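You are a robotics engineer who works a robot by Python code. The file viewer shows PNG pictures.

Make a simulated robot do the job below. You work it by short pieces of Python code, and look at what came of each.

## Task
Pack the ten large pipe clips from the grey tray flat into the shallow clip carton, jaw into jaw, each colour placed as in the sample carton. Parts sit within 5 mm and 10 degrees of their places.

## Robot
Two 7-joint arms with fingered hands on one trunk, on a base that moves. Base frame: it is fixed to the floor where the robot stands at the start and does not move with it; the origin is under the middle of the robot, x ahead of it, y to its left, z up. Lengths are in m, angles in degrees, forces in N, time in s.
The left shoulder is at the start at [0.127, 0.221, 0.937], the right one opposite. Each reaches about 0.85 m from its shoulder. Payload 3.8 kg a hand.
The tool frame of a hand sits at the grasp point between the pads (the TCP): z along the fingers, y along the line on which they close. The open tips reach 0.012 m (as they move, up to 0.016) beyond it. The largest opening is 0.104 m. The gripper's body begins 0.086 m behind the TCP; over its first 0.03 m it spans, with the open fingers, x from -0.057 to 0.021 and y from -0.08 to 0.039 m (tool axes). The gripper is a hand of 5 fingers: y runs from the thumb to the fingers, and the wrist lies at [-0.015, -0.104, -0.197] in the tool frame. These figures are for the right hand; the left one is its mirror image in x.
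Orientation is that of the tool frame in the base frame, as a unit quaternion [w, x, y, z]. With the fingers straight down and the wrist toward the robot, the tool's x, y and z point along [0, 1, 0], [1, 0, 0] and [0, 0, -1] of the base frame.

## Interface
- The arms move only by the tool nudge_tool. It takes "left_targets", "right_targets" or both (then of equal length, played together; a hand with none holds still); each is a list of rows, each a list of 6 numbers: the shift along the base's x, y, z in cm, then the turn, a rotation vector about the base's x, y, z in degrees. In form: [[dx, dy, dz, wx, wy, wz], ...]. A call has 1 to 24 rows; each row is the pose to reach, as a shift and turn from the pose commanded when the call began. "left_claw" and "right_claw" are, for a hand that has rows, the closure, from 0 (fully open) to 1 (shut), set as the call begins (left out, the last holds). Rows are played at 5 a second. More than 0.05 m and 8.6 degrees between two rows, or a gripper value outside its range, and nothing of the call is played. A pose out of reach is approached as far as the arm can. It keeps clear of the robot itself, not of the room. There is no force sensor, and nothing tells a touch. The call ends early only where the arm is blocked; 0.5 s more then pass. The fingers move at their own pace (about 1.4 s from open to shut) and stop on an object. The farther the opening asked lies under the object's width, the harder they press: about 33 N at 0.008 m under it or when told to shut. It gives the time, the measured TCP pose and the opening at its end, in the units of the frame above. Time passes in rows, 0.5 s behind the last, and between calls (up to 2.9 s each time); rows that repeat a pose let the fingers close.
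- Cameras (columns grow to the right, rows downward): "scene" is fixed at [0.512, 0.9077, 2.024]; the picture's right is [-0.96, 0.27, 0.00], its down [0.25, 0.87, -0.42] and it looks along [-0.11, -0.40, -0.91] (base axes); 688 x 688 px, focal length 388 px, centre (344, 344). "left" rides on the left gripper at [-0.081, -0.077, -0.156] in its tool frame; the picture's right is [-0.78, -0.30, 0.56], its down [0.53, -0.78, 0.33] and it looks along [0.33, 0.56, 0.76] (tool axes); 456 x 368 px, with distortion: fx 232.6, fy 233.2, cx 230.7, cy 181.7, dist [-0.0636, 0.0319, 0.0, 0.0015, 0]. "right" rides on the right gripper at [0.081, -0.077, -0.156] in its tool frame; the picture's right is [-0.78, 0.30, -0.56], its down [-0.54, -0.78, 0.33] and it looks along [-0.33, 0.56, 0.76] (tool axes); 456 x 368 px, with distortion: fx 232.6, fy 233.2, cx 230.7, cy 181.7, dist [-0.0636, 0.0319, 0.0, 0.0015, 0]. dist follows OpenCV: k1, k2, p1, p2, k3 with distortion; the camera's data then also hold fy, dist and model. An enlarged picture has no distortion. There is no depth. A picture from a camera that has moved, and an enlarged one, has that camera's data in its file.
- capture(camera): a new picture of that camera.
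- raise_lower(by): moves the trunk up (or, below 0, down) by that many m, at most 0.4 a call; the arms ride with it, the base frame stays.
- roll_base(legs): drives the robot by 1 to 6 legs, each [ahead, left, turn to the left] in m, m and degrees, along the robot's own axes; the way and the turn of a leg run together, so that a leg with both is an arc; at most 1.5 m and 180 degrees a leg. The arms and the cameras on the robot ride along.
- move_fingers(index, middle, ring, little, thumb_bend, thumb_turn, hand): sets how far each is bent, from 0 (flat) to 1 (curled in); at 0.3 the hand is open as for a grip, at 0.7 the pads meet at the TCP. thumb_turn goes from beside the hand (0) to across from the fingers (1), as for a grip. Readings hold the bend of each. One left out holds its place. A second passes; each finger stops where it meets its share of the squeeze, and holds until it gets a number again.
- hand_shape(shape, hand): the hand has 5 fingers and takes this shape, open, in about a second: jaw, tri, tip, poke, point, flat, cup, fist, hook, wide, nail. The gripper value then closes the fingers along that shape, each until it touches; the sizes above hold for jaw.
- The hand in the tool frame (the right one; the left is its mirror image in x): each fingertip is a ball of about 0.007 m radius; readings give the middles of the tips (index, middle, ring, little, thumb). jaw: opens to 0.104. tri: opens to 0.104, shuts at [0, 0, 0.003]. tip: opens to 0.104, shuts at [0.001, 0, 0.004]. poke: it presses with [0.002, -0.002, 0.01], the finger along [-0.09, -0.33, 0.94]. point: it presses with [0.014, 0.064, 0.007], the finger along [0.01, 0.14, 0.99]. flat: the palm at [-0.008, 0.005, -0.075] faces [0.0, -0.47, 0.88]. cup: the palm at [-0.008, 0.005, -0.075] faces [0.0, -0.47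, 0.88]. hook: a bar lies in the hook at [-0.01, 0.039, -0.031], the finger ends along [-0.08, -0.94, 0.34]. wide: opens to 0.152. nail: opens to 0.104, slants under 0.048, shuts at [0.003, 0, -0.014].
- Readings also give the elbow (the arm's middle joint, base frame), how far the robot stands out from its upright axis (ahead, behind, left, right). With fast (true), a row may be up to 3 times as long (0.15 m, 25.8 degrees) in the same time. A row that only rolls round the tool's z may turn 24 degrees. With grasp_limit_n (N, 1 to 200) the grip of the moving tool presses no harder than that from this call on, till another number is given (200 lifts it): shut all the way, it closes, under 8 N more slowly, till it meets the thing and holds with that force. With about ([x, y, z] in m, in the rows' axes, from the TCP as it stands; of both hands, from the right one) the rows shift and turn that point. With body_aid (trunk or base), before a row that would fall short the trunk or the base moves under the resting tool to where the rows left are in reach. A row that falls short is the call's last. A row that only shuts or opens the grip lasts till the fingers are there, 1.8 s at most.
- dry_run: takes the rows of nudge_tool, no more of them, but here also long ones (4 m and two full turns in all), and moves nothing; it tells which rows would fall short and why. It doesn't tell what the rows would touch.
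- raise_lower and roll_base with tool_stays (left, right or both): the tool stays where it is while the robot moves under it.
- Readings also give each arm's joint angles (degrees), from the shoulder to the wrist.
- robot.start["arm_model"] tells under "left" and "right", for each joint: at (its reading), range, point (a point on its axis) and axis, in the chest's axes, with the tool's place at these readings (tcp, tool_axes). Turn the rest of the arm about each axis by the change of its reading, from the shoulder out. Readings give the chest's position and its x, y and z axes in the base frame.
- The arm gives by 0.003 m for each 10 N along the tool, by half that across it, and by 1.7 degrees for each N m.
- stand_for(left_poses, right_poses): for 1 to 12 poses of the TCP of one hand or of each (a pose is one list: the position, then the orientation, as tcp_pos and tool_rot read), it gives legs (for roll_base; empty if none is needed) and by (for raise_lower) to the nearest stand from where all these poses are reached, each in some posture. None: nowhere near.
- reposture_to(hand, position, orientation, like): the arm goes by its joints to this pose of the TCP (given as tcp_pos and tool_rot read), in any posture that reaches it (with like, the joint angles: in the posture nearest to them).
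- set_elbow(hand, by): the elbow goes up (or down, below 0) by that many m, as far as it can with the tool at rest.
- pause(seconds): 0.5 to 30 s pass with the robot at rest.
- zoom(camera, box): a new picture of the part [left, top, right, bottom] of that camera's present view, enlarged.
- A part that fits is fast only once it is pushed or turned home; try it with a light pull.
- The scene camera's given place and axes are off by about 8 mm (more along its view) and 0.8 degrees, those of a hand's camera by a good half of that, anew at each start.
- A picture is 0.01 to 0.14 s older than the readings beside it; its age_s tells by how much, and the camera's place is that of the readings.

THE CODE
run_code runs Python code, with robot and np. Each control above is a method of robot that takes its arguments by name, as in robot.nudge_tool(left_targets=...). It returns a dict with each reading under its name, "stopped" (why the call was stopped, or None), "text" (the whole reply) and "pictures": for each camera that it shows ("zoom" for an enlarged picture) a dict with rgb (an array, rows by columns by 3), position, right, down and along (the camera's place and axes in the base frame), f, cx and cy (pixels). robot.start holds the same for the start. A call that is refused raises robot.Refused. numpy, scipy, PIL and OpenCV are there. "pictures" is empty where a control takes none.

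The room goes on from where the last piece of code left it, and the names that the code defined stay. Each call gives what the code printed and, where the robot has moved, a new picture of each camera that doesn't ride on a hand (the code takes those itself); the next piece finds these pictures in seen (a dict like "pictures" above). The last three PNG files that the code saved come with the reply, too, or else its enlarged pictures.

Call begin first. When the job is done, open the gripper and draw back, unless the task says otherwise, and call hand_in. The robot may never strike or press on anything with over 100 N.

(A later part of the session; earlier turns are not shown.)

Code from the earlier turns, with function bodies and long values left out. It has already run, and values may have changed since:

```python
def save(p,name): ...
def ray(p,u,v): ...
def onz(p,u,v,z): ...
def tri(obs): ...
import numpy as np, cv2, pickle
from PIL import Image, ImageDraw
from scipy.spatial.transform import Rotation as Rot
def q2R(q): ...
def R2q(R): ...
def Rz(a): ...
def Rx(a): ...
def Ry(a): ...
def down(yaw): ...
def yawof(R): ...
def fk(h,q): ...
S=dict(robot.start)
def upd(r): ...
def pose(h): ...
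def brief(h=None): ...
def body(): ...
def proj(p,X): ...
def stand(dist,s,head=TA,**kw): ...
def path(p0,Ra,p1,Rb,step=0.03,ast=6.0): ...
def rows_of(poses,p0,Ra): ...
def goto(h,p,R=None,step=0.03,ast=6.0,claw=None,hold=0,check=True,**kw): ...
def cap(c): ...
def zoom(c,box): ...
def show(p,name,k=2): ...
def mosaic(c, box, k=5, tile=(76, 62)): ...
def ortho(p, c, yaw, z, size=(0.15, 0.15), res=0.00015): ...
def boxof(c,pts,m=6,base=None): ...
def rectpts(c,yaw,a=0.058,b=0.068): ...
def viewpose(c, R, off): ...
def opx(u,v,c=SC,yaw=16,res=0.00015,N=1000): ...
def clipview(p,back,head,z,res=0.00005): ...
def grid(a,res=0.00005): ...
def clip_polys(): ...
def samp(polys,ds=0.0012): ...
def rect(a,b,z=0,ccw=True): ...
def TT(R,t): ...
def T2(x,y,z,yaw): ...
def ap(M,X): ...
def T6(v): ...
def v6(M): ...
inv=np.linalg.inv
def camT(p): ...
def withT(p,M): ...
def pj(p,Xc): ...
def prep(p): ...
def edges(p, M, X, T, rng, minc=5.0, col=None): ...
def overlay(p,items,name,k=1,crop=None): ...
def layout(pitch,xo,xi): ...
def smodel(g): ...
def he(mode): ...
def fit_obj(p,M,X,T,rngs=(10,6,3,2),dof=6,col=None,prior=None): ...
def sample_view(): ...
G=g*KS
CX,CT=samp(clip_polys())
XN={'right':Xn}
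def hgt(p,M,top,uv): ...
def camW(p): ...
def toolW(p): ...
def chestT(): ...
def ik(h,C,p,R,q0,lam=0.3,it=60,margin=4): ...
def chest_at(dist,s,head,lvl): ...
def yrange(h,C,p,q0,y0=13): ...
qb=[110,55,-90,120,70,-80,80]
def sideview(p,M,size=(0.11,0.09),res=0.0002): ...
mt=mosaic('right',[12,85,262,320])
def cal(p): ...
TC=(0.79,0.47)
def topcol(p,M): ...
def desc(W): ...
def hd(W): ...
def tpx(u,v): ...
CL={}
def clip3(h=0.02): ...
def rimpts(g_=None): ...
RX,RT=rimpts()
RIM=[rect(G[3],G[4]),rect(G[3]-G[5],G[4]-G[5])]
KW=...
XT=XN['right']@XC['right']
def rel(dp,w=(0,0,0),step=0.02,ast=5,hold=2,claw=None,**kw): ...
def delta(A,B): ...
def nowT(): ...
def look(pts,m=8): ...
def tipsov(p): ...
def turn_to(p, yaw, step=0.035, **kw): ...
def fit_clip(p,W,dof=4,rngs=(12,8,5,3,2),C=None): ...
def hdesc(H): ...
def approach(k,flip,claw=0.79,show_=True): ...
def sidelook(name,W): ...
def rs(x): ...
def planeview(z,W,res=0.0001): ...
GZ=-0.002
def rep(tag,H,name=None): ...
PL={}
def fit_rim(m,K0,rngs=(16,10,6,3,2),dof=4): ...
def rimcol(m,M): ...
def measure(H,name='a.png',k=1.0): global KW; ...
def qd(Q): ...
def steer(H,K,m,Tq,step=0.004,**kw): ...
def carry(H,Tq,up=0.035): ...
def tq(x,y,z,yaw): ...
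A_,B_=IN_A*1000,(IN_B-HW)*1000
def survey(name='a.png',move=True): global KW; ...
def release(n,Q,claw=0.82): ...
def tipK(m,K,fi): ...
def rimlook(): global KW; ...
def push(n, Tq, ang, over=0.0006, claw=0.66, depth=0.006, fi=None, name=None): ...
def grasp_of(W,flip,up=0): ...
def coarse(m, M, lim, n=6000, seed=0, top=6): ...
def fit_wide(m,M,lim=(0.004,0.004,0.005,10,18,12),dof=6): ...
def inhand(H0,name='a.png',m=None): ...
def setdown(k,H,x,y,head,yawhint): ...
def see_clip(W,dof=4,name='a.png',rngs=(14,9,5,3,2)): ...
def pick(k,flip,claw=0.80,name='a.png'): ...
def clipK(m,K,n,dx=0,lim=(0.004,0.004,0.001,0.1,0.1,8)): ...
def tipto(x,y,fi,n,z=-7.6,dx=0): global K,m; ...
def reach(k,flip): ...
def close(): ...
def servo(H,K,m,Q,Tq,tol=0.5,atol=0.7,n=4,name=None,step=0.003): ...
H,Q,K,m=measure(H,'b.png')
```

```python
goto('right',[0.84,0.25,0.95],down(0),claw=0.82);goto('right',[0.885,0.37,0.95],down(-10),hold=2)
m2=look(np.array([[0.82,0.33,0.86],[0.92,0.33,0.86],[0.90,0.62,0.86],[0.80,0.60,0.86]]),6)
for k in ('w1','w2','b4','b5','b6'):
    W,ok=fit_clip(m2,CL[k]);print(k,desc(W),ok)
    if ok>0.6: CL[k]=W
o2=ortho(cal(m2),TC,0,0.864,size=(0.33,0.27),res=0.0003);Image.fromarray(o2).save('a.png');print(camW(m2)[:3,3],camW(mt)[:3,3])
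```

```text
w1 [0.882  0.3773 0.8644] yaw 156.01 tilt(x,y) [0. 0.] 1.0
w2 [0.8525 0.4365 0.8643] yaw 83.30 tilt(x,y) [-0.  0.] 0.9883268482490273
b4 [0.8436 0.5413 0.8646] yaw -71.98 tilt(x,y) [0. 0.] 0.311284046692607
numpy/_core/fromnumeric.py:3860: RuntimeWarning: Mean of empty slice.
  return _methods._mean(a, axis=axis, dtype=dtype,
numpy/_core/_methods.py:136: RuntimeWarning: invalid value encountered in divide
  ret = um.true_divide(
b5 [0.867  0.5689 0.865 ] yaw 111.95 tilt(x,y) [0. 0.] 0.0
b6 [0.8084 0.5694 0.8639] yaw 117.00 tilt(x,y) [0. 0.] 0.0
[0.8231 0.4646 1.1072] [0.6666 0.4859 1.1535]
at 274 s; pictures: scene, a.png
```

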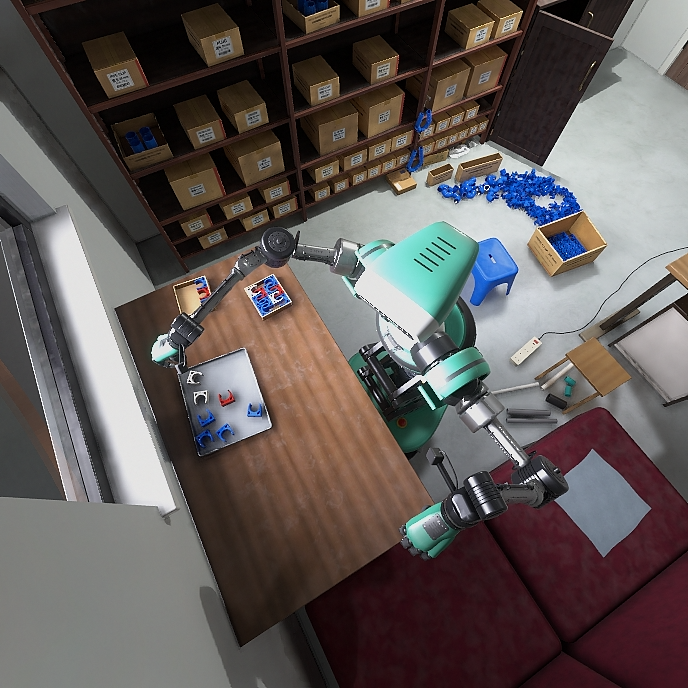

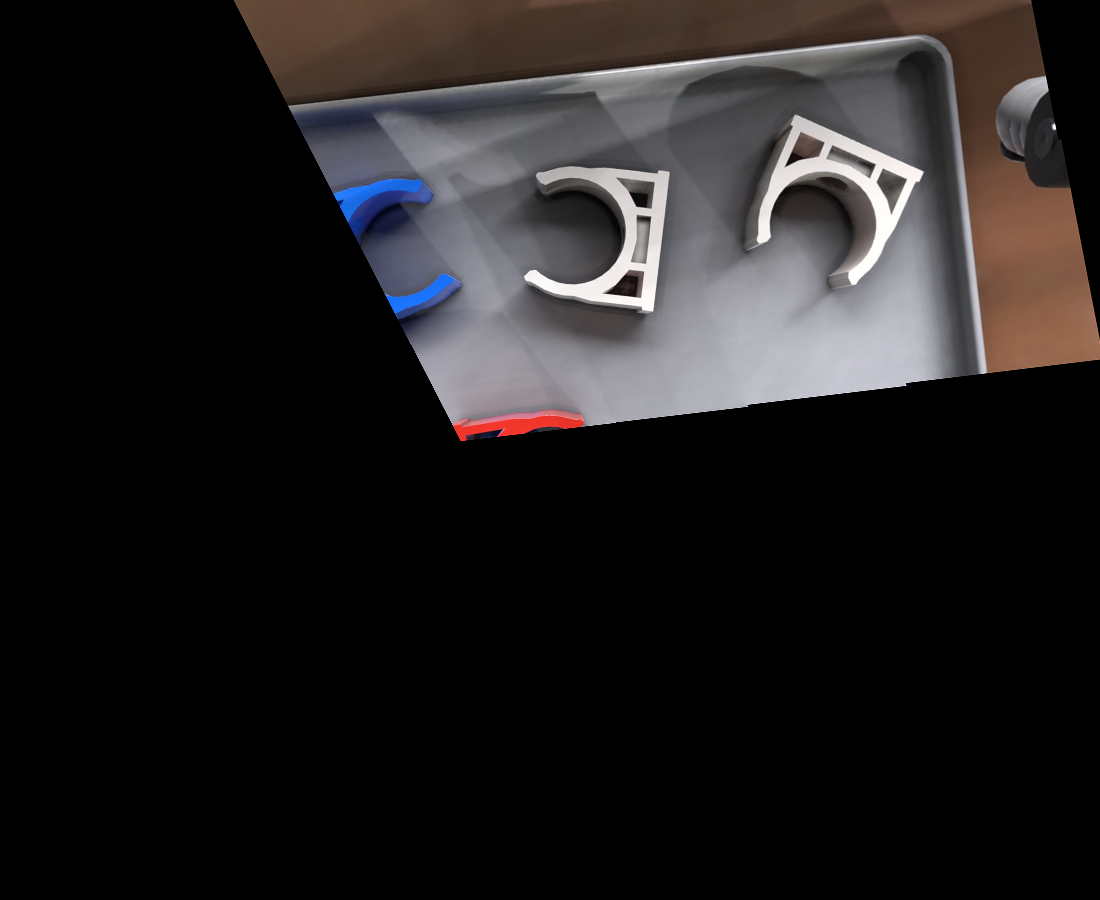

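```python
def grasp_of(W,flip,up=0):
    y=hd(W)+(180 if flip else 0);y=(y+180)%360-180
    p=ap(T2(*W[:3,3],hd(W)),[[0.0066 if flip else 0.006,0,GZ+up]])[0]
    return TT(down(y),p)
H=pick('w1',True,claw=0.81,name='b.png')
carry(H,tq(A_-2,-B_+2,0,180),0.03);H,Q,K,m=measure(H,None);print(hdesc(H))
H,Q,K,m=servo(H,K,m,Q,tq(A_-2,-B_+2,21.8,180),tol=0.8,name='a.png');print(hdesc(H));brief('right')
```

```text
w1 [0.8821 0.3783 0.8638] yaw 156.00 ti | open [0.006  0.0006 0.0018] yaw -179.95 tilt(x,y) [-0.1  0. ] ok 0.81
closed [0.004  0.0011 0.0022] yaw -177.51 tilt(x,y) [ 0.1 -0.1] ok 0.75 0.0112 [0.0017, 0.0086, 0.0041] [-0.0006, -0.0145, 0.0026]
up4 [0.0042 0.0011 0.0022] yaw -178.40 tilt(x,y) [ 0.1 -0.5] ok 0.75 0.0115 [0.0017, 0.0086, 0.0041] [0.0003, -0.0143, 0.0016]
clip in carton x 53.01 y -41.69 z 32.04 yaw 179.09 roll -0.1 pitch -0.6 ok 0.77 0.61 | carton [0.8274 0.0827 0.8667] yaw 6.33 tilt | w 0.0118
[0.0041 0.0013 0.0024] yaw -179.38 tilt(x,y) [ 0.1 -1.2]
clip in carton x 54.10 y -41.24 z 21.69 yaw 179.89 roll 0.1 pitch -0.0 ok 0.76 0.52 | carton [0.8279 0.0833 0.8656] yaw 6.28 tilt | w 0.0118
clip in carton x 52.69 y -43.06 z 21.65 yaw 179.88 roll 0.1 pitch -0.1 ok 0.77 0.53 | carton [0.8264 0.0839 0.8656] yaw 6.28 tilt | w 0.0118
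[0.0041 0.0013 0.0025] yaw -179.36 tilt(x,y) [ 0.1 -1.2]
right [0.8798 0.045  0.8849] yaw 5.5 z [ 0.0198  0.001  -0.9998] w 0.0118 q [120.8, 63.4, -110.3, 51.1, 103.8, -51.6, -7.2] elb [0.4445, 0.0516, 1.0786]
at 291 s; pictures: scene, b.png, a.png
```

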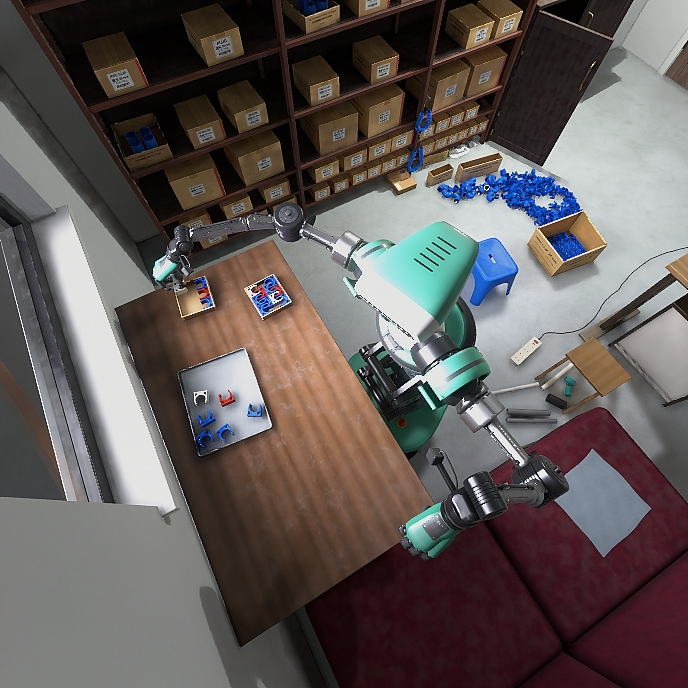

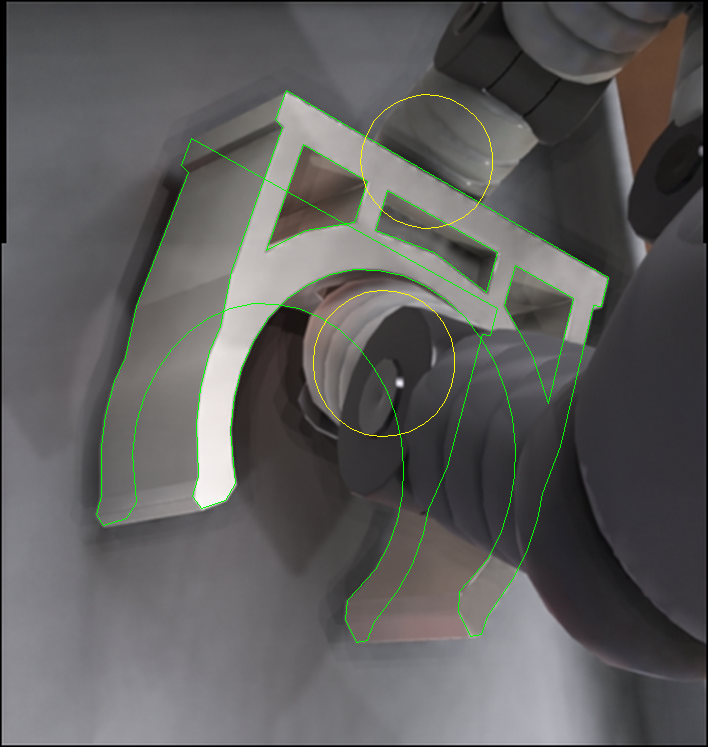

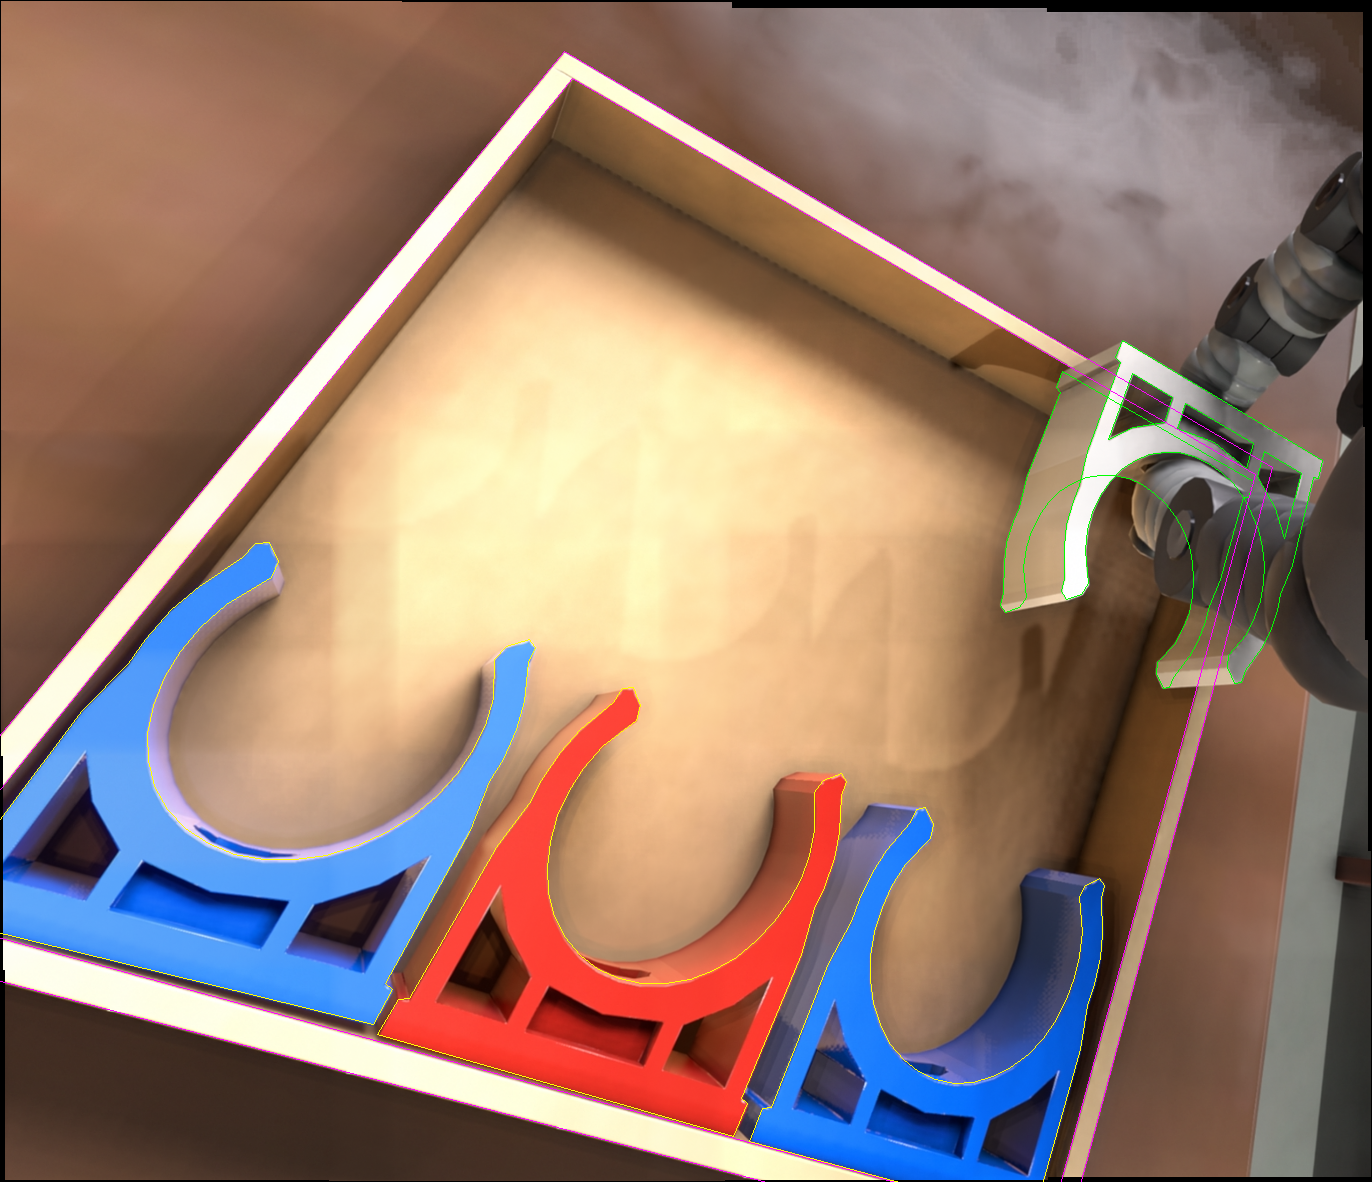

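```python
steer(H,K,m,tq(A_-1.8,-B_+1.5,16,180),step=0.002);H,Q,K,m=measure(H,None);print(hdesc(H))
assert abs(Q[2,3]-0.016)<0.0015
H,Q,K,m=servo(H,K,m,Q,tq(A_-1.0,-B_+0.6,13.2,180),tol=0.55,n=3,step=0.002);print(hdesc(H))
release('farR',Q);ms=survey()
```

```text
clip in carton x 53.28 y -42.92 z 15.44 yaw 179.90 roll -0.5 pitch 0.0 ok 0.76 0.47 | carton [0.8267 0.0833 0.8666] yaw 6.23 tilt | w 0.0118
[0.004  0.0014 0.0026] yaw -179.36 tilt(x,y) [-0.  -1.2]
clip in carton x 53.62 y -43.97 z 14.24 yaw -179.64 roll 0.2 pitch -0.1 ok 0.75 0.47 | carton [0.8269 0.0831 0.866 ] yaw 6.32 tilt | w 0.0118
clip in carton x 54.33 y -43.82 z 13.47 yaw 179.89 roll 0.2 pitch 0.5 ok 0.75 0.46 | carton [0.8268 0.0832 0.8659] yaw 6.23 tilt | w 0.0118
[0.0041 0.0013 0.0024] yaw -179.35 tilt(x,y) [ 0.  -0.9]
carton [0.8271 0.083  0.8665] yaw 6.25 tilt ok 0.94
  nearR x -54.96 y -43.57 z -1.63 yaw -0.03 roll -0.0 pitch -0.0 ok 0.92
  nearL x -54.42 y 43.68 z -1.89 yaw 1.45 roll -0.0 pitch -0.0 ok 0.89
  nearM x -54.78 y 0.59 z -1.90 yaw -0.55 roll -0.0 pitch -0.0 ok 0.79
  farR x 53.41 y -43.88 z -1.12 yaw 179.08 roll 0.0 pitch 0.0 ok 0.89
at 297 s; pictures: scene, a.png
```

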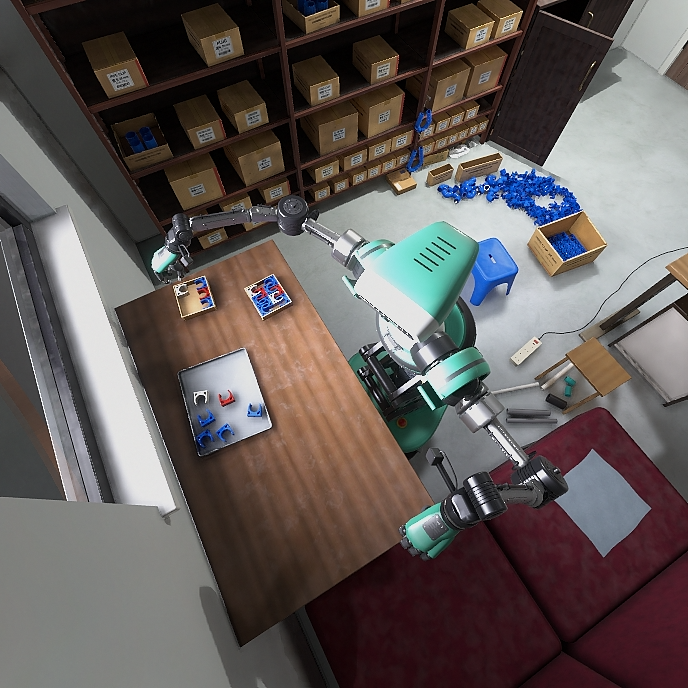

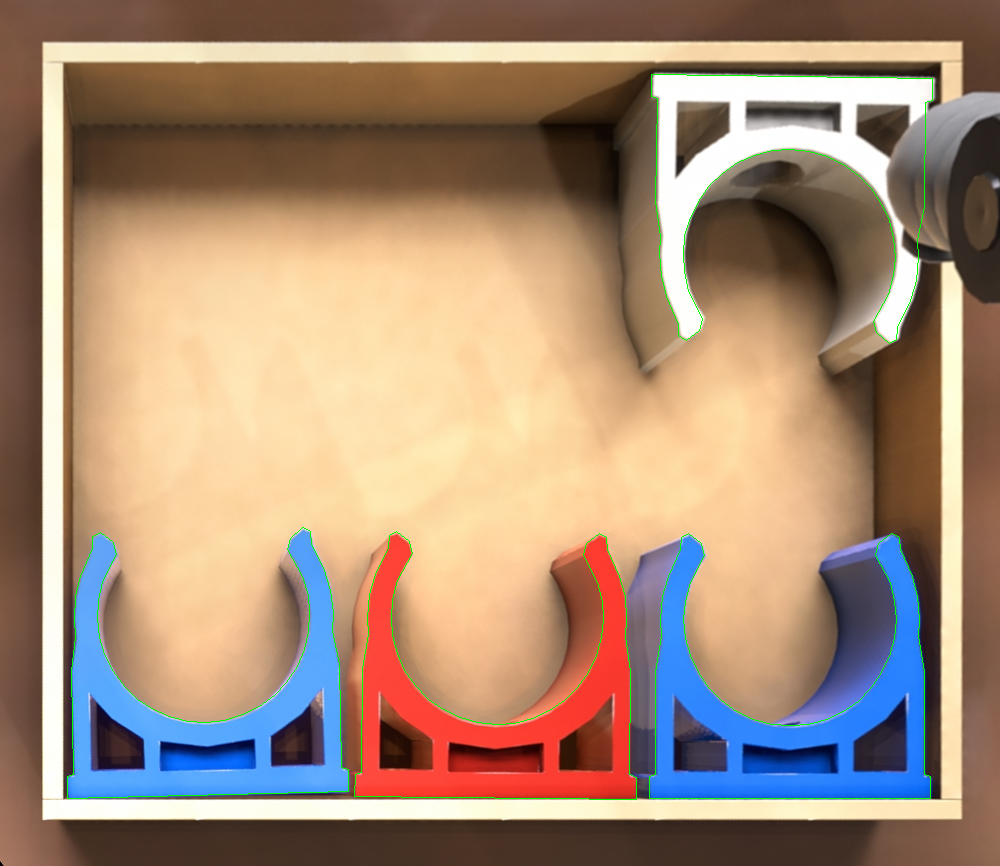

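```python
H=pick('b2',True,claw=0.81,name='b.png')
carry(H,tq(A_-2,B_-2,0,180),0.03);H,Q,K,m=measure(H,None);print(hdesc(H))
H,Q,K,m=servo(H,K,m,Q,tq(A_-2,B_-2,21.8,180),tol=0.8,name='a.png');print(hdesc(H),S['right_fingertips'][0])
```

```text
b2 [0.7058 0.5611 0.8643] yaw -106.47 t | open [0.0066 0.001  0.002 ] yaw 179.89 tilt(x,y) [-0.1  0.2] ok 0.74
closed [0.0049 0.001  0.0019] yaw -177.63 tilt(x,y) [ 0.2 -1. ] ok 0.72 0.0095 [0.001, 0.0104, 0.0038] [-0.0002, -0.0122, 0.0013]
up4 [0.0049 0.0011 0.0018] yaw -177.40 tilt(x,y) [ 0.5 -1.4] ok 0.72 0.0095 [0.001, 0.0104, 0.0038] [-0.0002, -0.0122, 0.0013]
clip in carton x 55.21 y 44.10 z 32.48 yaw -180.00 roll -0.2 pitch -0.1 ok 0.75 0.47 | carton [0.8266 0.0828 0.8664] yaw 6.30 tilt | w 0.0095
[0.0049 0.0012 0.002 ] yaw -177.16 tilt(x,y) [ 0.4 -1.6]
clip in carton x 54.04 y 42.62 z 20.99 yaw -179.96 roll -0.2 pitch -0.1 ok 0.75 0.44 | carton [0.8271 0.0824 0.8664] yaw 6.31 tilt | w 0.0095
clip in carton x 52.81 y 42.21 z 21.62 yaw 179.50 roll -0.3 pitch 3.0 ok 0.75 0.46 | carton [0.8278 0.0831 0.8661] yaw 6.33 tilt | w 0.0091
clip in carton x 53.86 y 43.10 z 21.29 yaw 178.70 roll 0.2 pitch -1.7 ok 0.75 0.46 | carton [0.8271 0.0833 0.8657] yaw 6.36 tilt | w 0.0081
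clip in carton x 52.45 y 42.38 z 22.79 yaw 179.68 roll 0.4 pitch 0.1 ok 0.74 0.46 | carton [0.8272 0.0829 0.8665] yaw 6.28 tilt | w 0.008
[0.005  0.0013 0.0019] yaw -179.03 tilt(x,y) [ 0.5 -0.4] [0.001, 0.0104, 0.0038]
at 320 s; pictures: scene, b.png, a.png
```

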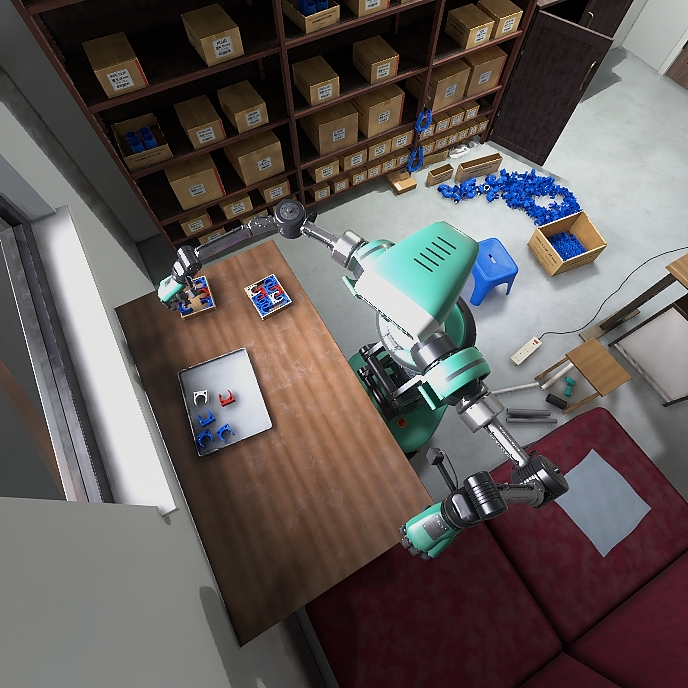

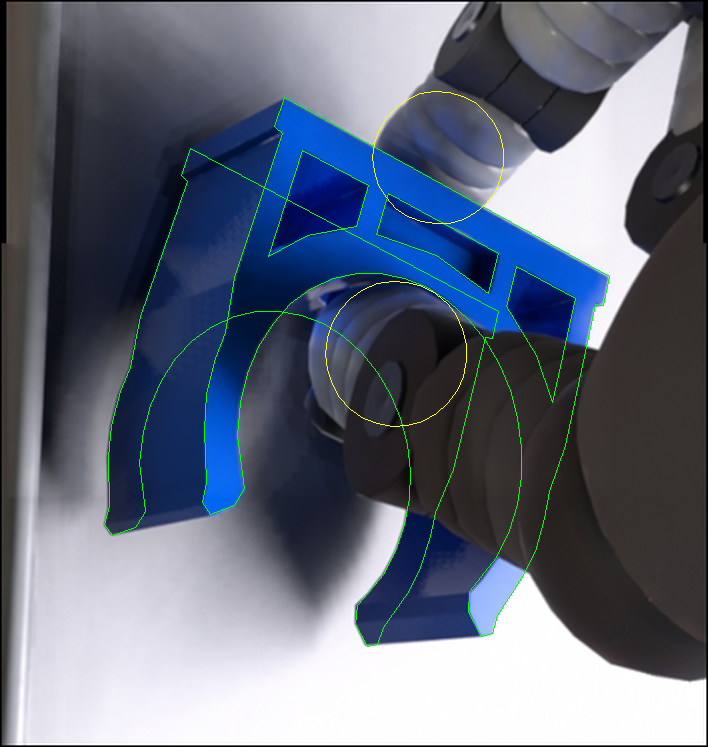

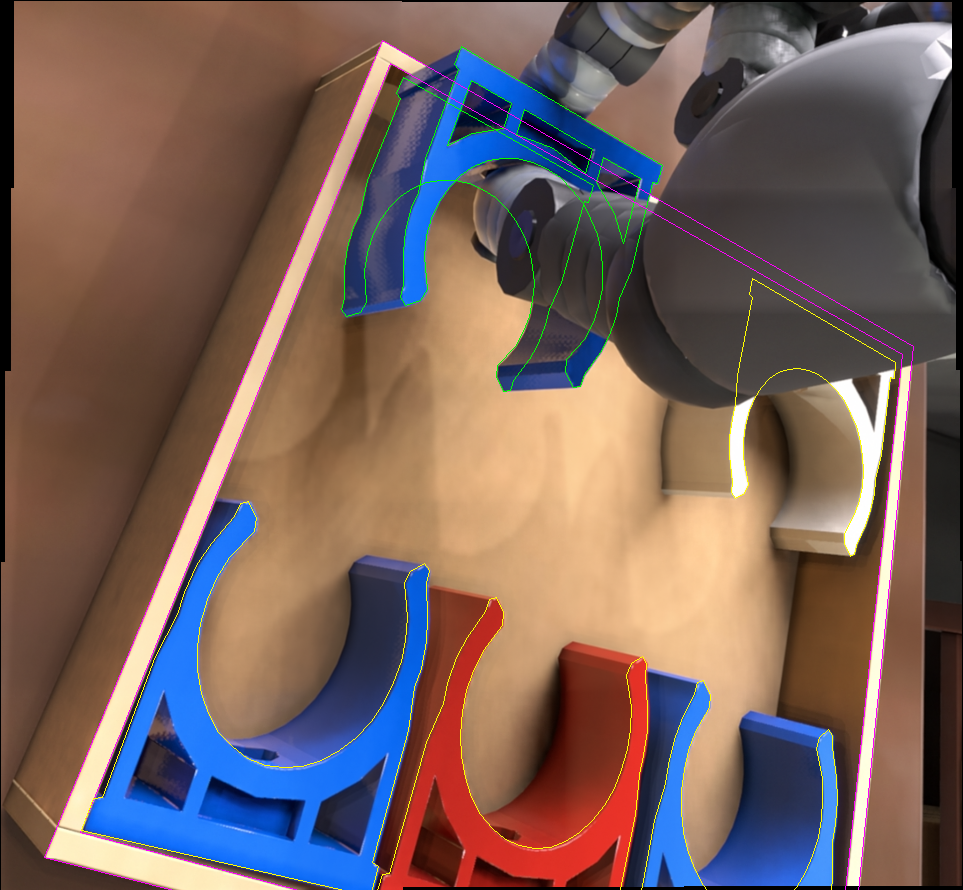

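```python
steer(H,K,m,tq(A_-1.8,B_-1.5,16,180),step=0.002);H,Q,K,m=measure(H,None);print(hdesc(H))
assert abs(Q[2,3]-0.016)<0.0015
H,Q,K,m=servo(H,K,m,Q,tq(A_-0.8,B_-0.6,12.6,180),tol=0.55,n=3,step=0.002);print(hdesc(H))
release('farL',Q);ms=survey()
```

```text
clip in carton x 53.93 y 43.15 z 15.42 yaw -179.74 roll -0.0 pitch -0.2 ok 0.74 0.19 | carton [0.8247 0.0843 0.8653] yaw 6.42 tilt | w 0.008
Traceback (most recent call last):
  File "code72", line 2, in <module>
    steer(H,K,m,tq(A_-1.8,B_-1.5,16,180),step=0.002);H,Q,K,m=measure(H,None);print(hdesc(H))
                                                             ~~~~~~~^^^^^^^^
AssertionError
at 322 s; pictures: scene, 1632_zoom.png, 1633_zoom.png, 1634_zoom.png
```

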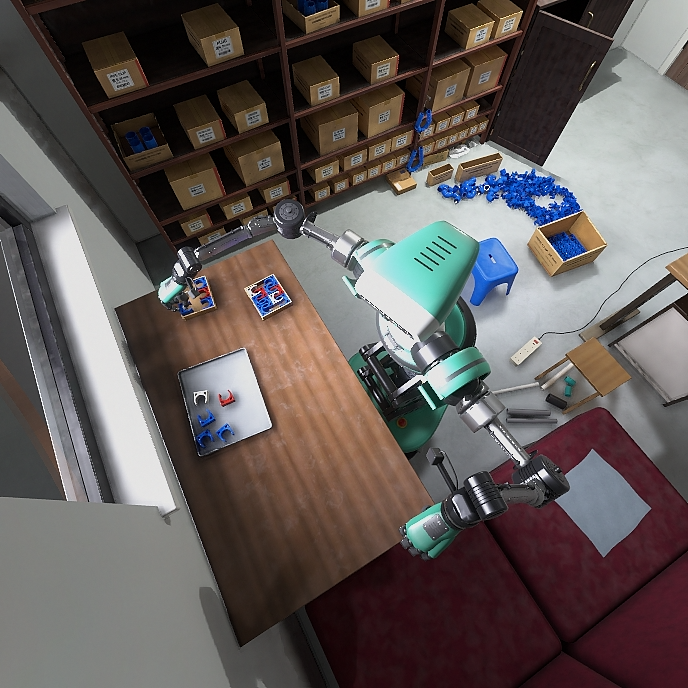

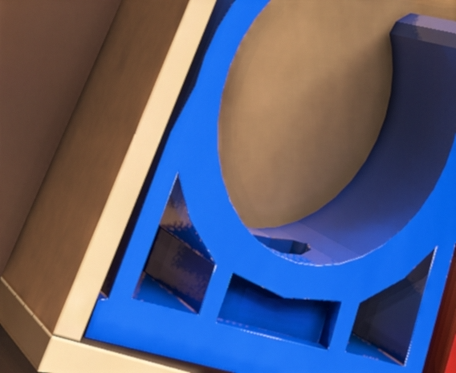

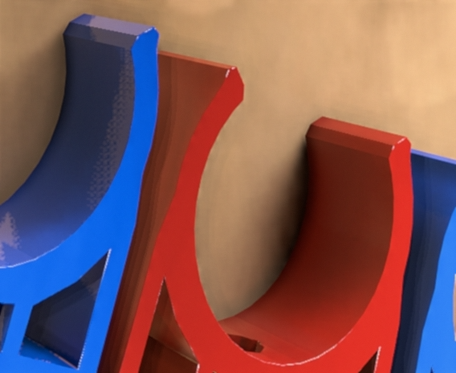

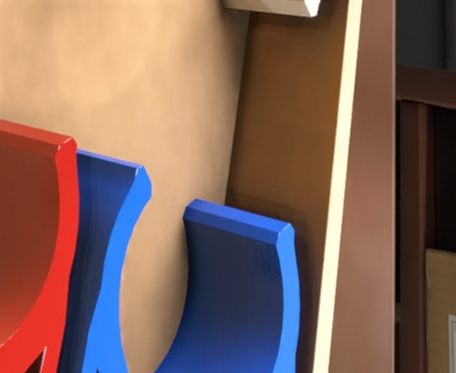

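```python
_P=rect(G[3]-G[5]/2,G[4]-G[5]/2);RMID=np.vstack([a+(b-a)*np.linspace(0,1,40)[:,None] for a,b in zip(_P,np.roll(_P,-1,0))])
def rimcol(m,M):
    q=pj(m,ap(M,RMID)).round().astype(int);Hh,Ww=m['rgb'].shape[:2];q=q[(q[:,0]>=6)&(q[:,0]<Ww-6)&(q[:,1]>=6)&(q[:,1]<Hh-6)]
    g=prep(m);c=[]
    for u,v in q:
        w=g[v-6:v+7,u-6:u+7].reshape(-1,3);c.append(w[np.argmax(w[:,0]+w[:,1])])
    c=np.array(c);b=c[:,0]+c[:,1];return np.median(c[b>=np.percentile(b,45)],0)
def fit_rim(m,K0,rngs=(16,10,6,3,2),dof=4):
    C=camW(m);M=inv(C)@K0
    M,ok=fit_obj(m,M,RX,RT,rngs[:2],dof=3,col=rimcol(m,M))
    M,ok=fit_obj(m,M,RX,RT,rngs[2:4],dof=dof,col=rimcol(m,M))
    M,ok=fit_obj(m,M,RX,RT,(2,2),dof=dof)
    return C@M,ok
H,Q,K,m=measure(H,'b.png');print(hdesc(H))
assert abs(Q[2,3]-0.016)<0.0015
H,Q,K,m=servo(H,K,m,Q,tq(A_-0.8,B_-0.6,12.6,180),tol=0.55,n=3,step=0.002);print(hdesc(H))
release('farL',Q);ms=survey()
```

```text
clip in carton x 51.15 y 43.11 z 15.35 yaw -179.76 roll 0.0 pitch -0.2 ok 0.74 0.29 | carton [0.8274 0.0846 0.8653] yaw 6.43 tilt | w 0.008
Traceback (most recent call last):
  File "code73", line 15, in <module>
    H,Q,K,m=measure(H,'b.png');print(hdesc(H))
            ~~~~~~~^^^^^^^^^^^
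AssertionError
at 322 s; pictures: b.png
```

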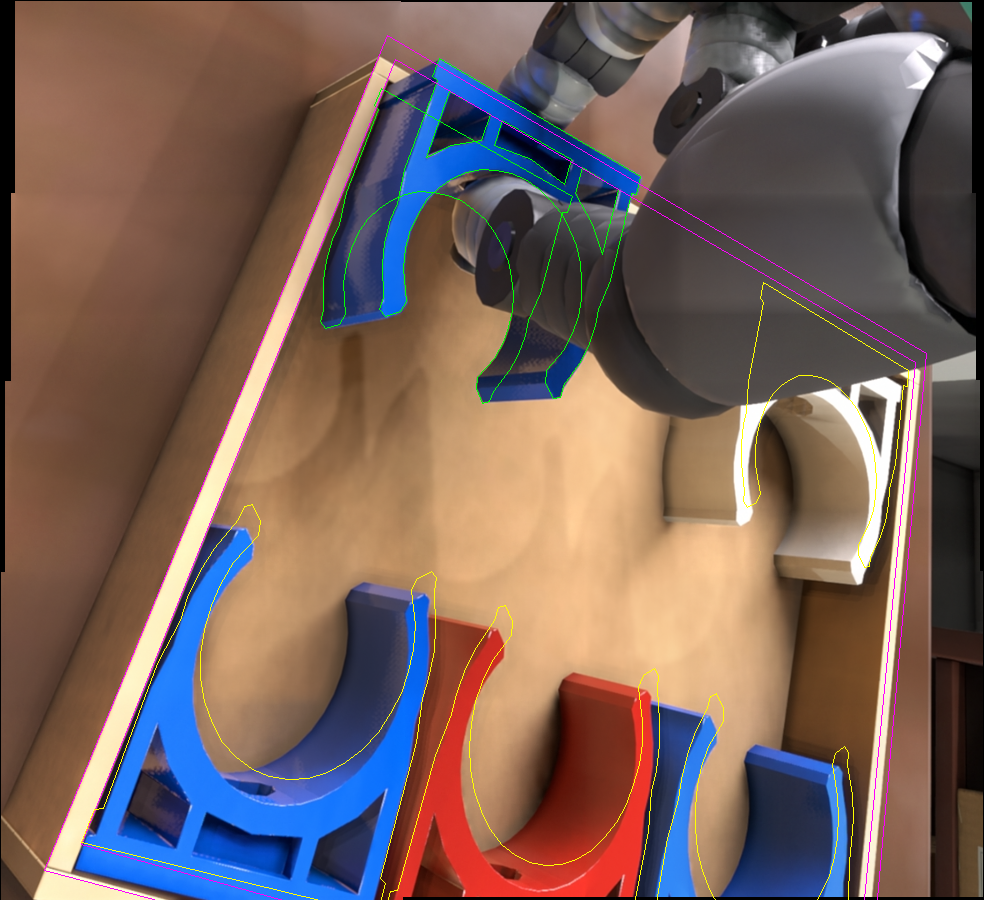

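```python
def allmodel():
    Xs=[RX];Ts=[RT]
    for Q in PL.values(): Xs.append(ap(Q,CX));Ts.append(CT@Q[:3,:3].T)
    return np.vstack(Xs),np.vstack(Ts)
def fit_rim(m,K0,dof=4):
    C=camW(m);X,T=allmodel();best=None
    for tries in ([(0,0)],[(a,b) for a in (-.005,-.0025,0,.0025,.005) for b in (-.004,-.002,0,.002,.004)]):
        for dx,dy in tries:
            M,ok=fit_obj(m,inv(C)@K0@T2(dx,dy,0,0),X,T,(12,8),dof=3)
            M,ok=fit_obj(m,M,X,T,(6,3,2),dof=dof)
            if best is None or ok>best[1]: best=(M,ok)
            if ok>0.5: break
        if best[1]>0.42: break
    return C@best[0],best[1]
m=look(ap(KW,rect(G[3]+.006,G[4]+.004)),8)
K,ok=fit_rim(m,KW);print(desc(K),ok);K6,ok=fit_rim(m,K,6);print(desc(K6),ok)
KW=K;H,Q,K,m=measure(H,'b.png');print(hdesc(H));brief('right');body()
```

```text
[0.8248 0.0839 0.8641] yaw 6.47 tilt(x,y) [-0. -0.] 0.24433249370277077
[0.8247 0.0836 0.8635] yaw 6.34 tilt(x,y) [0.  0.6] 0.3967254408060453
clip in carton x 54.36 y 43.76 z 17.53 yaw -179.98 roll -0.0 pitch -0.2 ok 0.75 0.36 | carton [0.8245 0.0835 0.8633] yaw 6.69 tilt | w 0.008
[0.0048 0.0014 0.0019] yaw -178.82 tilt(x,y) [ 0.5 -0.6]
right [0.8695 0.1305 0.8798] yaw 5.5 z [ 0.0081  0.0089 -0.9999] w 0.008 q [125.2, 63.7, -115.1, 67.6, 93.6, -50.1, 12.5] elb [0.4414, 0.0485, 1.0893]
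{'clock': 321.8, 'robot x, y, heading': [0.1015, 0.4506, 13.4], 'stands out': [0.71, 0.36, 0.576, 0.554], 'chest position': [0.1495, 0.4596, 1.0574], 'chest axes': [[0.9387, 0.2239, -0.2622], [-0.232, 0.9727, 0.0], [0.255, 0.0608, 0.965]], 'trunk travel left (down, up)': [-0.136, 0.32]}
at 322 s; pictures: b.png
```

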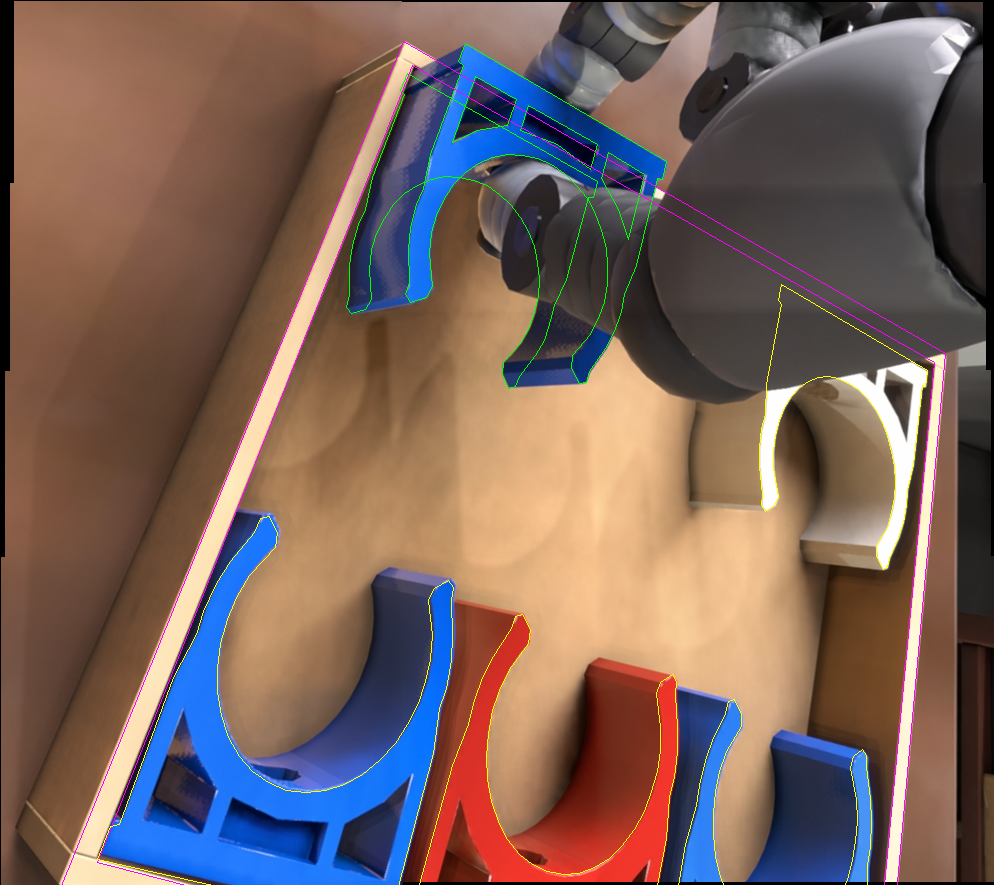

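```python
print(v6(inv(camT(m))@TT(m['tR'],m['tp'])@XN['right']),m['age_s'])
upd(robot.pause(seconds=1));brief('right');body()
KW=T2(0.8271,0.083,0.8663,6.3)
H,Q,K,m=measure(H,'b.png');print(hdesc(H));K6,ok=fit_rim(m,K,6);print(desc(K6),ok)
```

```text
[ 0.0018 -0.     -0.0001  0.0022  0.0025  0.0007] 0.04
right [0.8701 0.1311 0.8788] yaw 5.4 z [ 0.0052  0.0087 -0.9999] w 0.008 q [125.3, 63.7, -115.0, 67.5, 93.7, -50.3, 12.4] elb [0.4432, 0.0435, 1.0842]
{'clock': 322.8, 'robot x, y, heading': [0.1014, 0.4506, 13.4], 'stands out': [0.71, 0.36, 0.576, 0.555], 'chest position': [0.1511, 0.4609, 1.0561], 'chest axes': [[0.9383, 0.2238, -0.2635], [-0.232, 0.9727, 0.0], [0.2563, 0.0611, 0.9647]], 'trunk travel left (down, up)': [-0.136, 0.32]}
clip in carton x 53.49 y 43.08 z 15.30 yaw -179.91 roll 0.0 pitch -0.2 ok 0.74 0.36 | carton [0.8268 0.0833 0.8661] yaw 6.51 tilt | w 0.008
[0.0048 0.0013 0.0017] yaw -178.85 tilt(x,y) [ 0.5 -0.5]
[0.8267 0.0834 0.8662] yaw 6.34 tilt(x,y) [-0.1  0.4] 0.40554156171284633
at 323 s; pictures: scene, b.png
```

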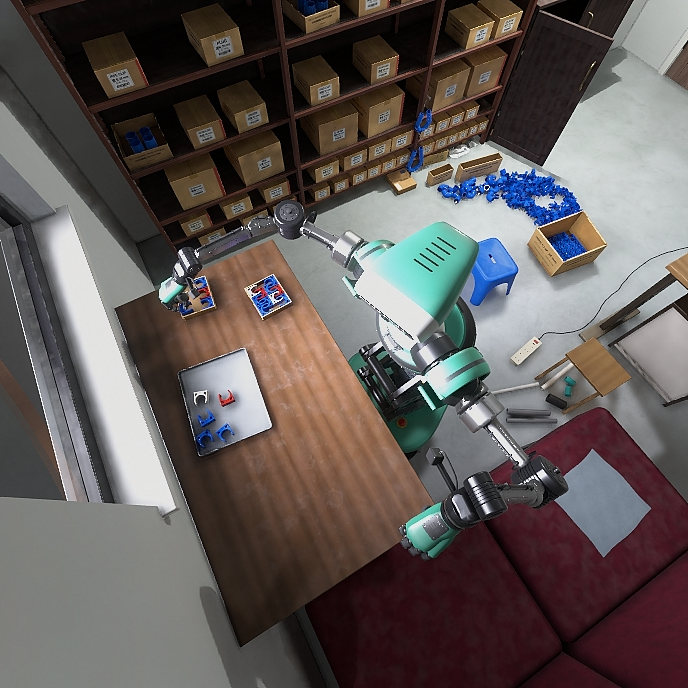

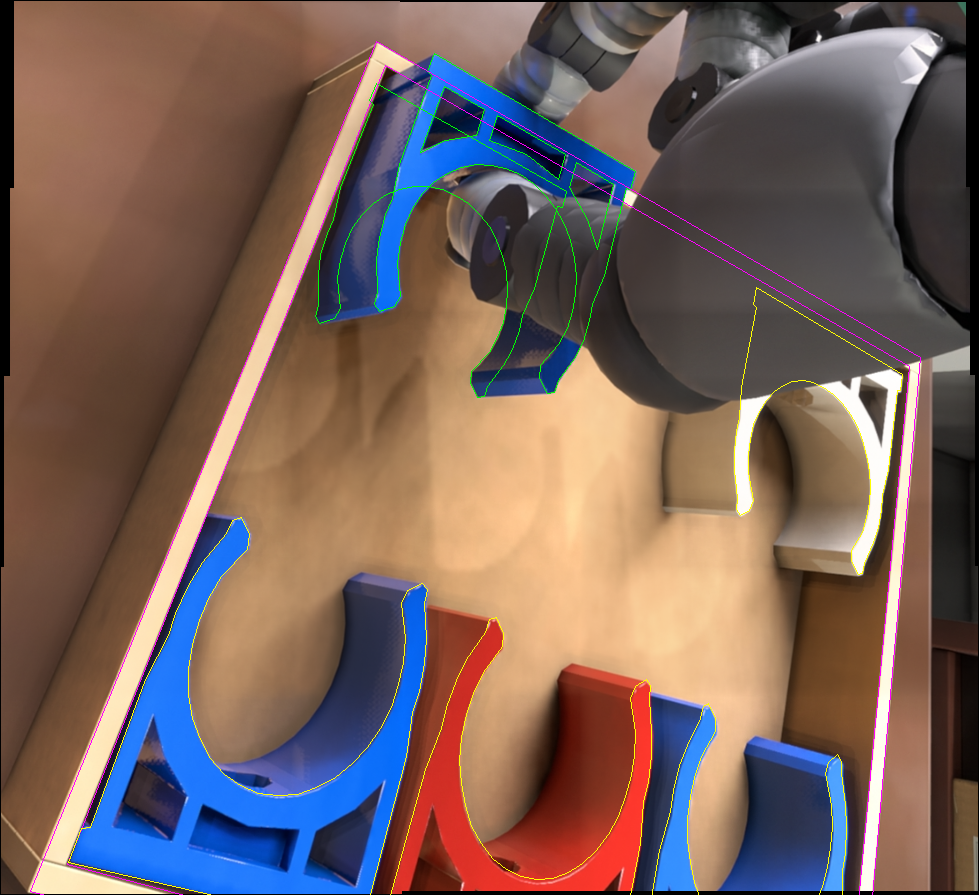

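```python
def settle():
    for i in range(5):
        a=np.r_[S['right_tcp_pos'],S['chest position']];upd(robot.pause(seconds=0.5));b=np.r_[S['right_tcp_pos'],S['chest position']]
        if np.abs(a-b).max()<0.0009: break
def measure(H,name='a.png',k=1.0):
    global KW
    settle()
    pts=np.vstack([ap(KW,RIM[0]),ap(nowT()@H,np.vstack(clip3()))]);m=look(pts,8)
    H,ok,_=inhand(H,None,m);K,ok2=fit_rim(m,KW);K6,ok6=fit_rim(m,K,6)
    if ok6>=ok2: K,ok2=K6,ok6
    if ok2>0.3: KW=T2(*K[:3,3],hd(K))
    Q=inv(K)@toolW(m)@H
    print('clip in carton',qd(Q),'ok %.2f %.2f'%(ok,ok2),'| carton',desc(K),'| w',S['right_grip_width'])
    Ci=inv(camW(m))
    if name: overlay(m,[(inv(XT)@H,clip3(),'lime'),(Ci@K,RIM,'magenta')]+[(Ci@K@q,clip_polys()[:1],'yellow') for q in PL.values()],name,k)
    assert ok>0.4 and ok2>0.3
    return H,Q,K,m
H,Q,K,m=measure(H,None)
H,Q,K,m=servo(H,K,m,Q,tq(A_-0.8,B_-0.6,12.6,180),tol=0.55,n=3,step=0.002);print(hdesc(H))
release('farL',Q);ms=survey()
```

```text
clip in carton x 53.33 y 43.20 z 15.68 yaw -179.74 roll -0.0 pitch 0.2 ok 0.74 0.40 | carton [0.8268 0.0835 0.8662] yaw 6.34 tilt(x,y) [-0.1  0.4] | w 0.008
clip in carton x 53.72 y 42.90 z 12.67 yaw -177.72 roll 0.2 pitch -0.0 ok 0.77 0.39 | carton [0.8275 0.0837 0.8668] yaw 6.32 tilt(x,y) [0.1 0.5] | w 0.008
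clip in carton x 54.72 y 43.43 z 12.58 yaw -179.68 roll 0.4 pitch -1.2 ok 0.75 0.38 | carton [0.8267 0.0834 0.8663] yaw 6.25 tilt(x,y) [0.3 0.5] | w 0.0092
clip in carton x 54.06 y 44.16 z 11.88 yaw -179.81 roll 0.2 pitch -0.2 ok 0.76 0.37 | carton [0.8267 0.083  0.8665] yaw 6.42 tilt(x,y) [0.3 0.5] | w 0.0092
[0.005  0.0016 0.0018] yaw -176.32 tilt(x,y) [ 0.8 -2.2]
carton [0.8266 0.0835 0.8663] yaw 6.59 tilt ok 0.66
  nearR x -54.95 y -43.72 z -1.49 yaw -0.04 roll -0.0 pitch -0.0 ok 0.78
  nearL x -54.07 y 43.62 z -1.98 yaw 1.41 roll -0.0 pitch 0.0 ok 0.92
  nearM x -54.55 y 0.57 z -2.09 yaw -0.50 roll -0.0 pitch 0.0 ok 0.82
  farR x 53.47 y -43.91 z -1.26 yaw 179.22 roll 0.0 pitch 0.0 ok 0.91
  farL x 54.01 y 43.16 z -1.83 yaw 177.98 roll 0.0 pitch 0.0 ok 1.00
at 332 s; pictures: scene, a.png
```

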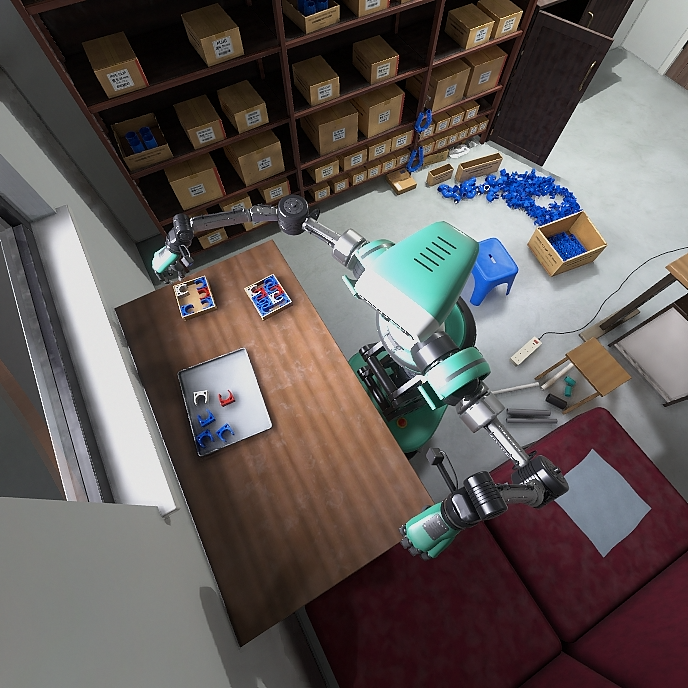

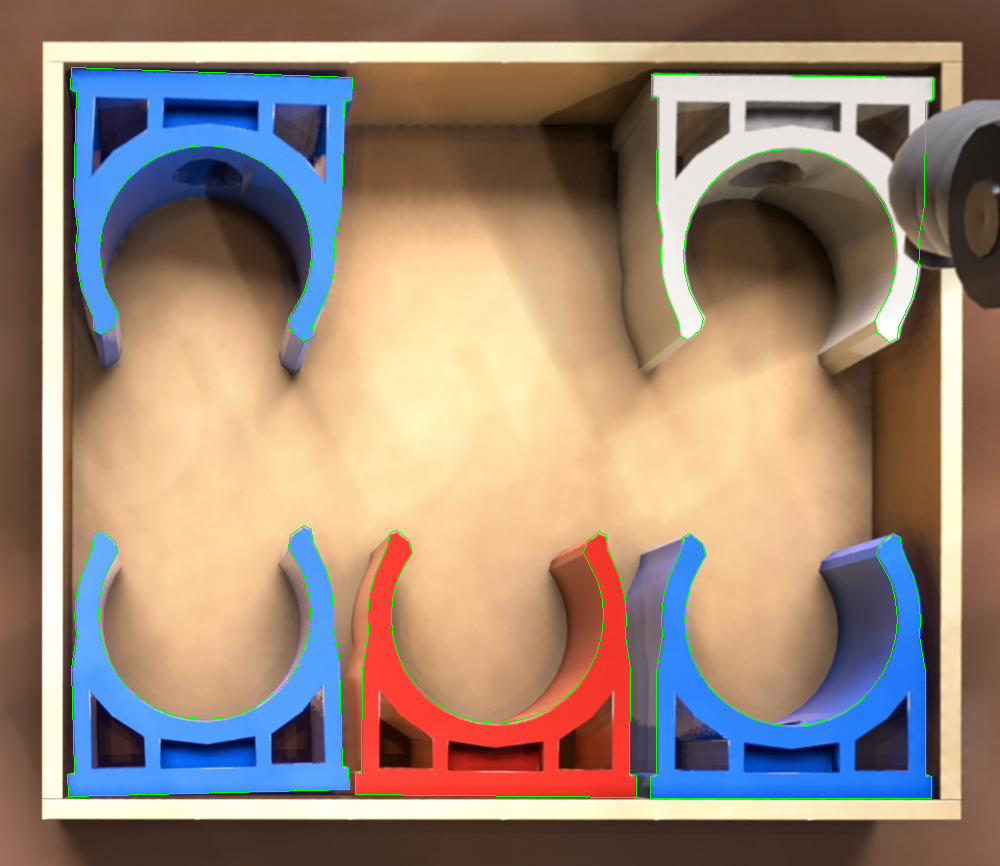

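```python
need={'b6':True,'b5':True,'b4':False,'w2':True,'r1':False}
def feas(C,k,f):
    out=[]
    for up in (0,0.06):
        Gp=grasp_of(CL[k],f,up);q,e,el=ik('right',C,Gp[:3,3],down(0),qb,it=100)
        y=yawof(Gp[:3,:3])
        for a in np.linspace(0,y,8): q,e,el=ik('right',C,Gp[:3,3],down(a),q,it=60)
        out.append((e,q[3],el[2]))
    return '%s:%s(j4 %.0f, elb %.2f)'%(k,'ok' if max(o[0] for o in out)<1e-3 else 'NO',min(o[1] for o in out),min(o[2] for o in out))
for st in [(0.25,0.75,13,1),(0.27,0.75,25,1),(0.28,0.74,35,1),(0.29,0.74,45,1),(0.27,0.75,25,0)]:
    C=chest_at(*st);print(st,[feas(C,k,f) for k,f in need.items()])
z=zoom('scene',[330,320,480,470]);show(z,'a.png',1)
```

```text
(0.25, 0.75, 13, 1) ['b6:ok(j4 49, elb 1.06)', 'b5:NO(j4 6, elb 1.05)', 'b4:ok(j4 13, elb 1.05)', 'w2:NO(j4 6, elb 1.05)', 'r1:ok(j4 64, elb 1.08)']
(0.27, 0.75, 25, 1) ['b6:ok(j4 63, elb 1.05)', 'b5:ok(j4 20, elb 1.05)', 'b4:ok(j4 45, elb 1.05)', 'w2:ok(j4 24, elb 1.05)', 'r1:ok(j4 74, elb 1.08)']
(0.28, 0.74, 35, 1) ['b6:ok(j4 73, elb 1.05)', 'b5:ok(j4 45, elb 1.05)', 'b4:ok(j4 58, elb 1.05)', 'w2:ok(j4 44, elb 1.07)', 'r1:ok(j4 82, elb 1.09)']
(0.29, 0.74, 45, 1) ['b6:ok(j4 81, elb 1.05)', 'b5:ok(j4 57, elb 1.05)', 'b4:ok(j4 67, elb 1.05)', 'w2:ok(j4 53, elb 1.07)', 'r1:NO(j4 87, elb 1.09)']
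(0.27, 0.75, 25, 0) ['b6:ok(j4 68, elb 1.04)', 'b5:ok(j4 37, elb 1.01)', 'b4:ok(j4 52, elb 1.03)', 'w2:NO(j4 42, elb 1.05)', 'r1:ok(j4 78, elb 1.07)']
at 332 s; pictures: a.png
```

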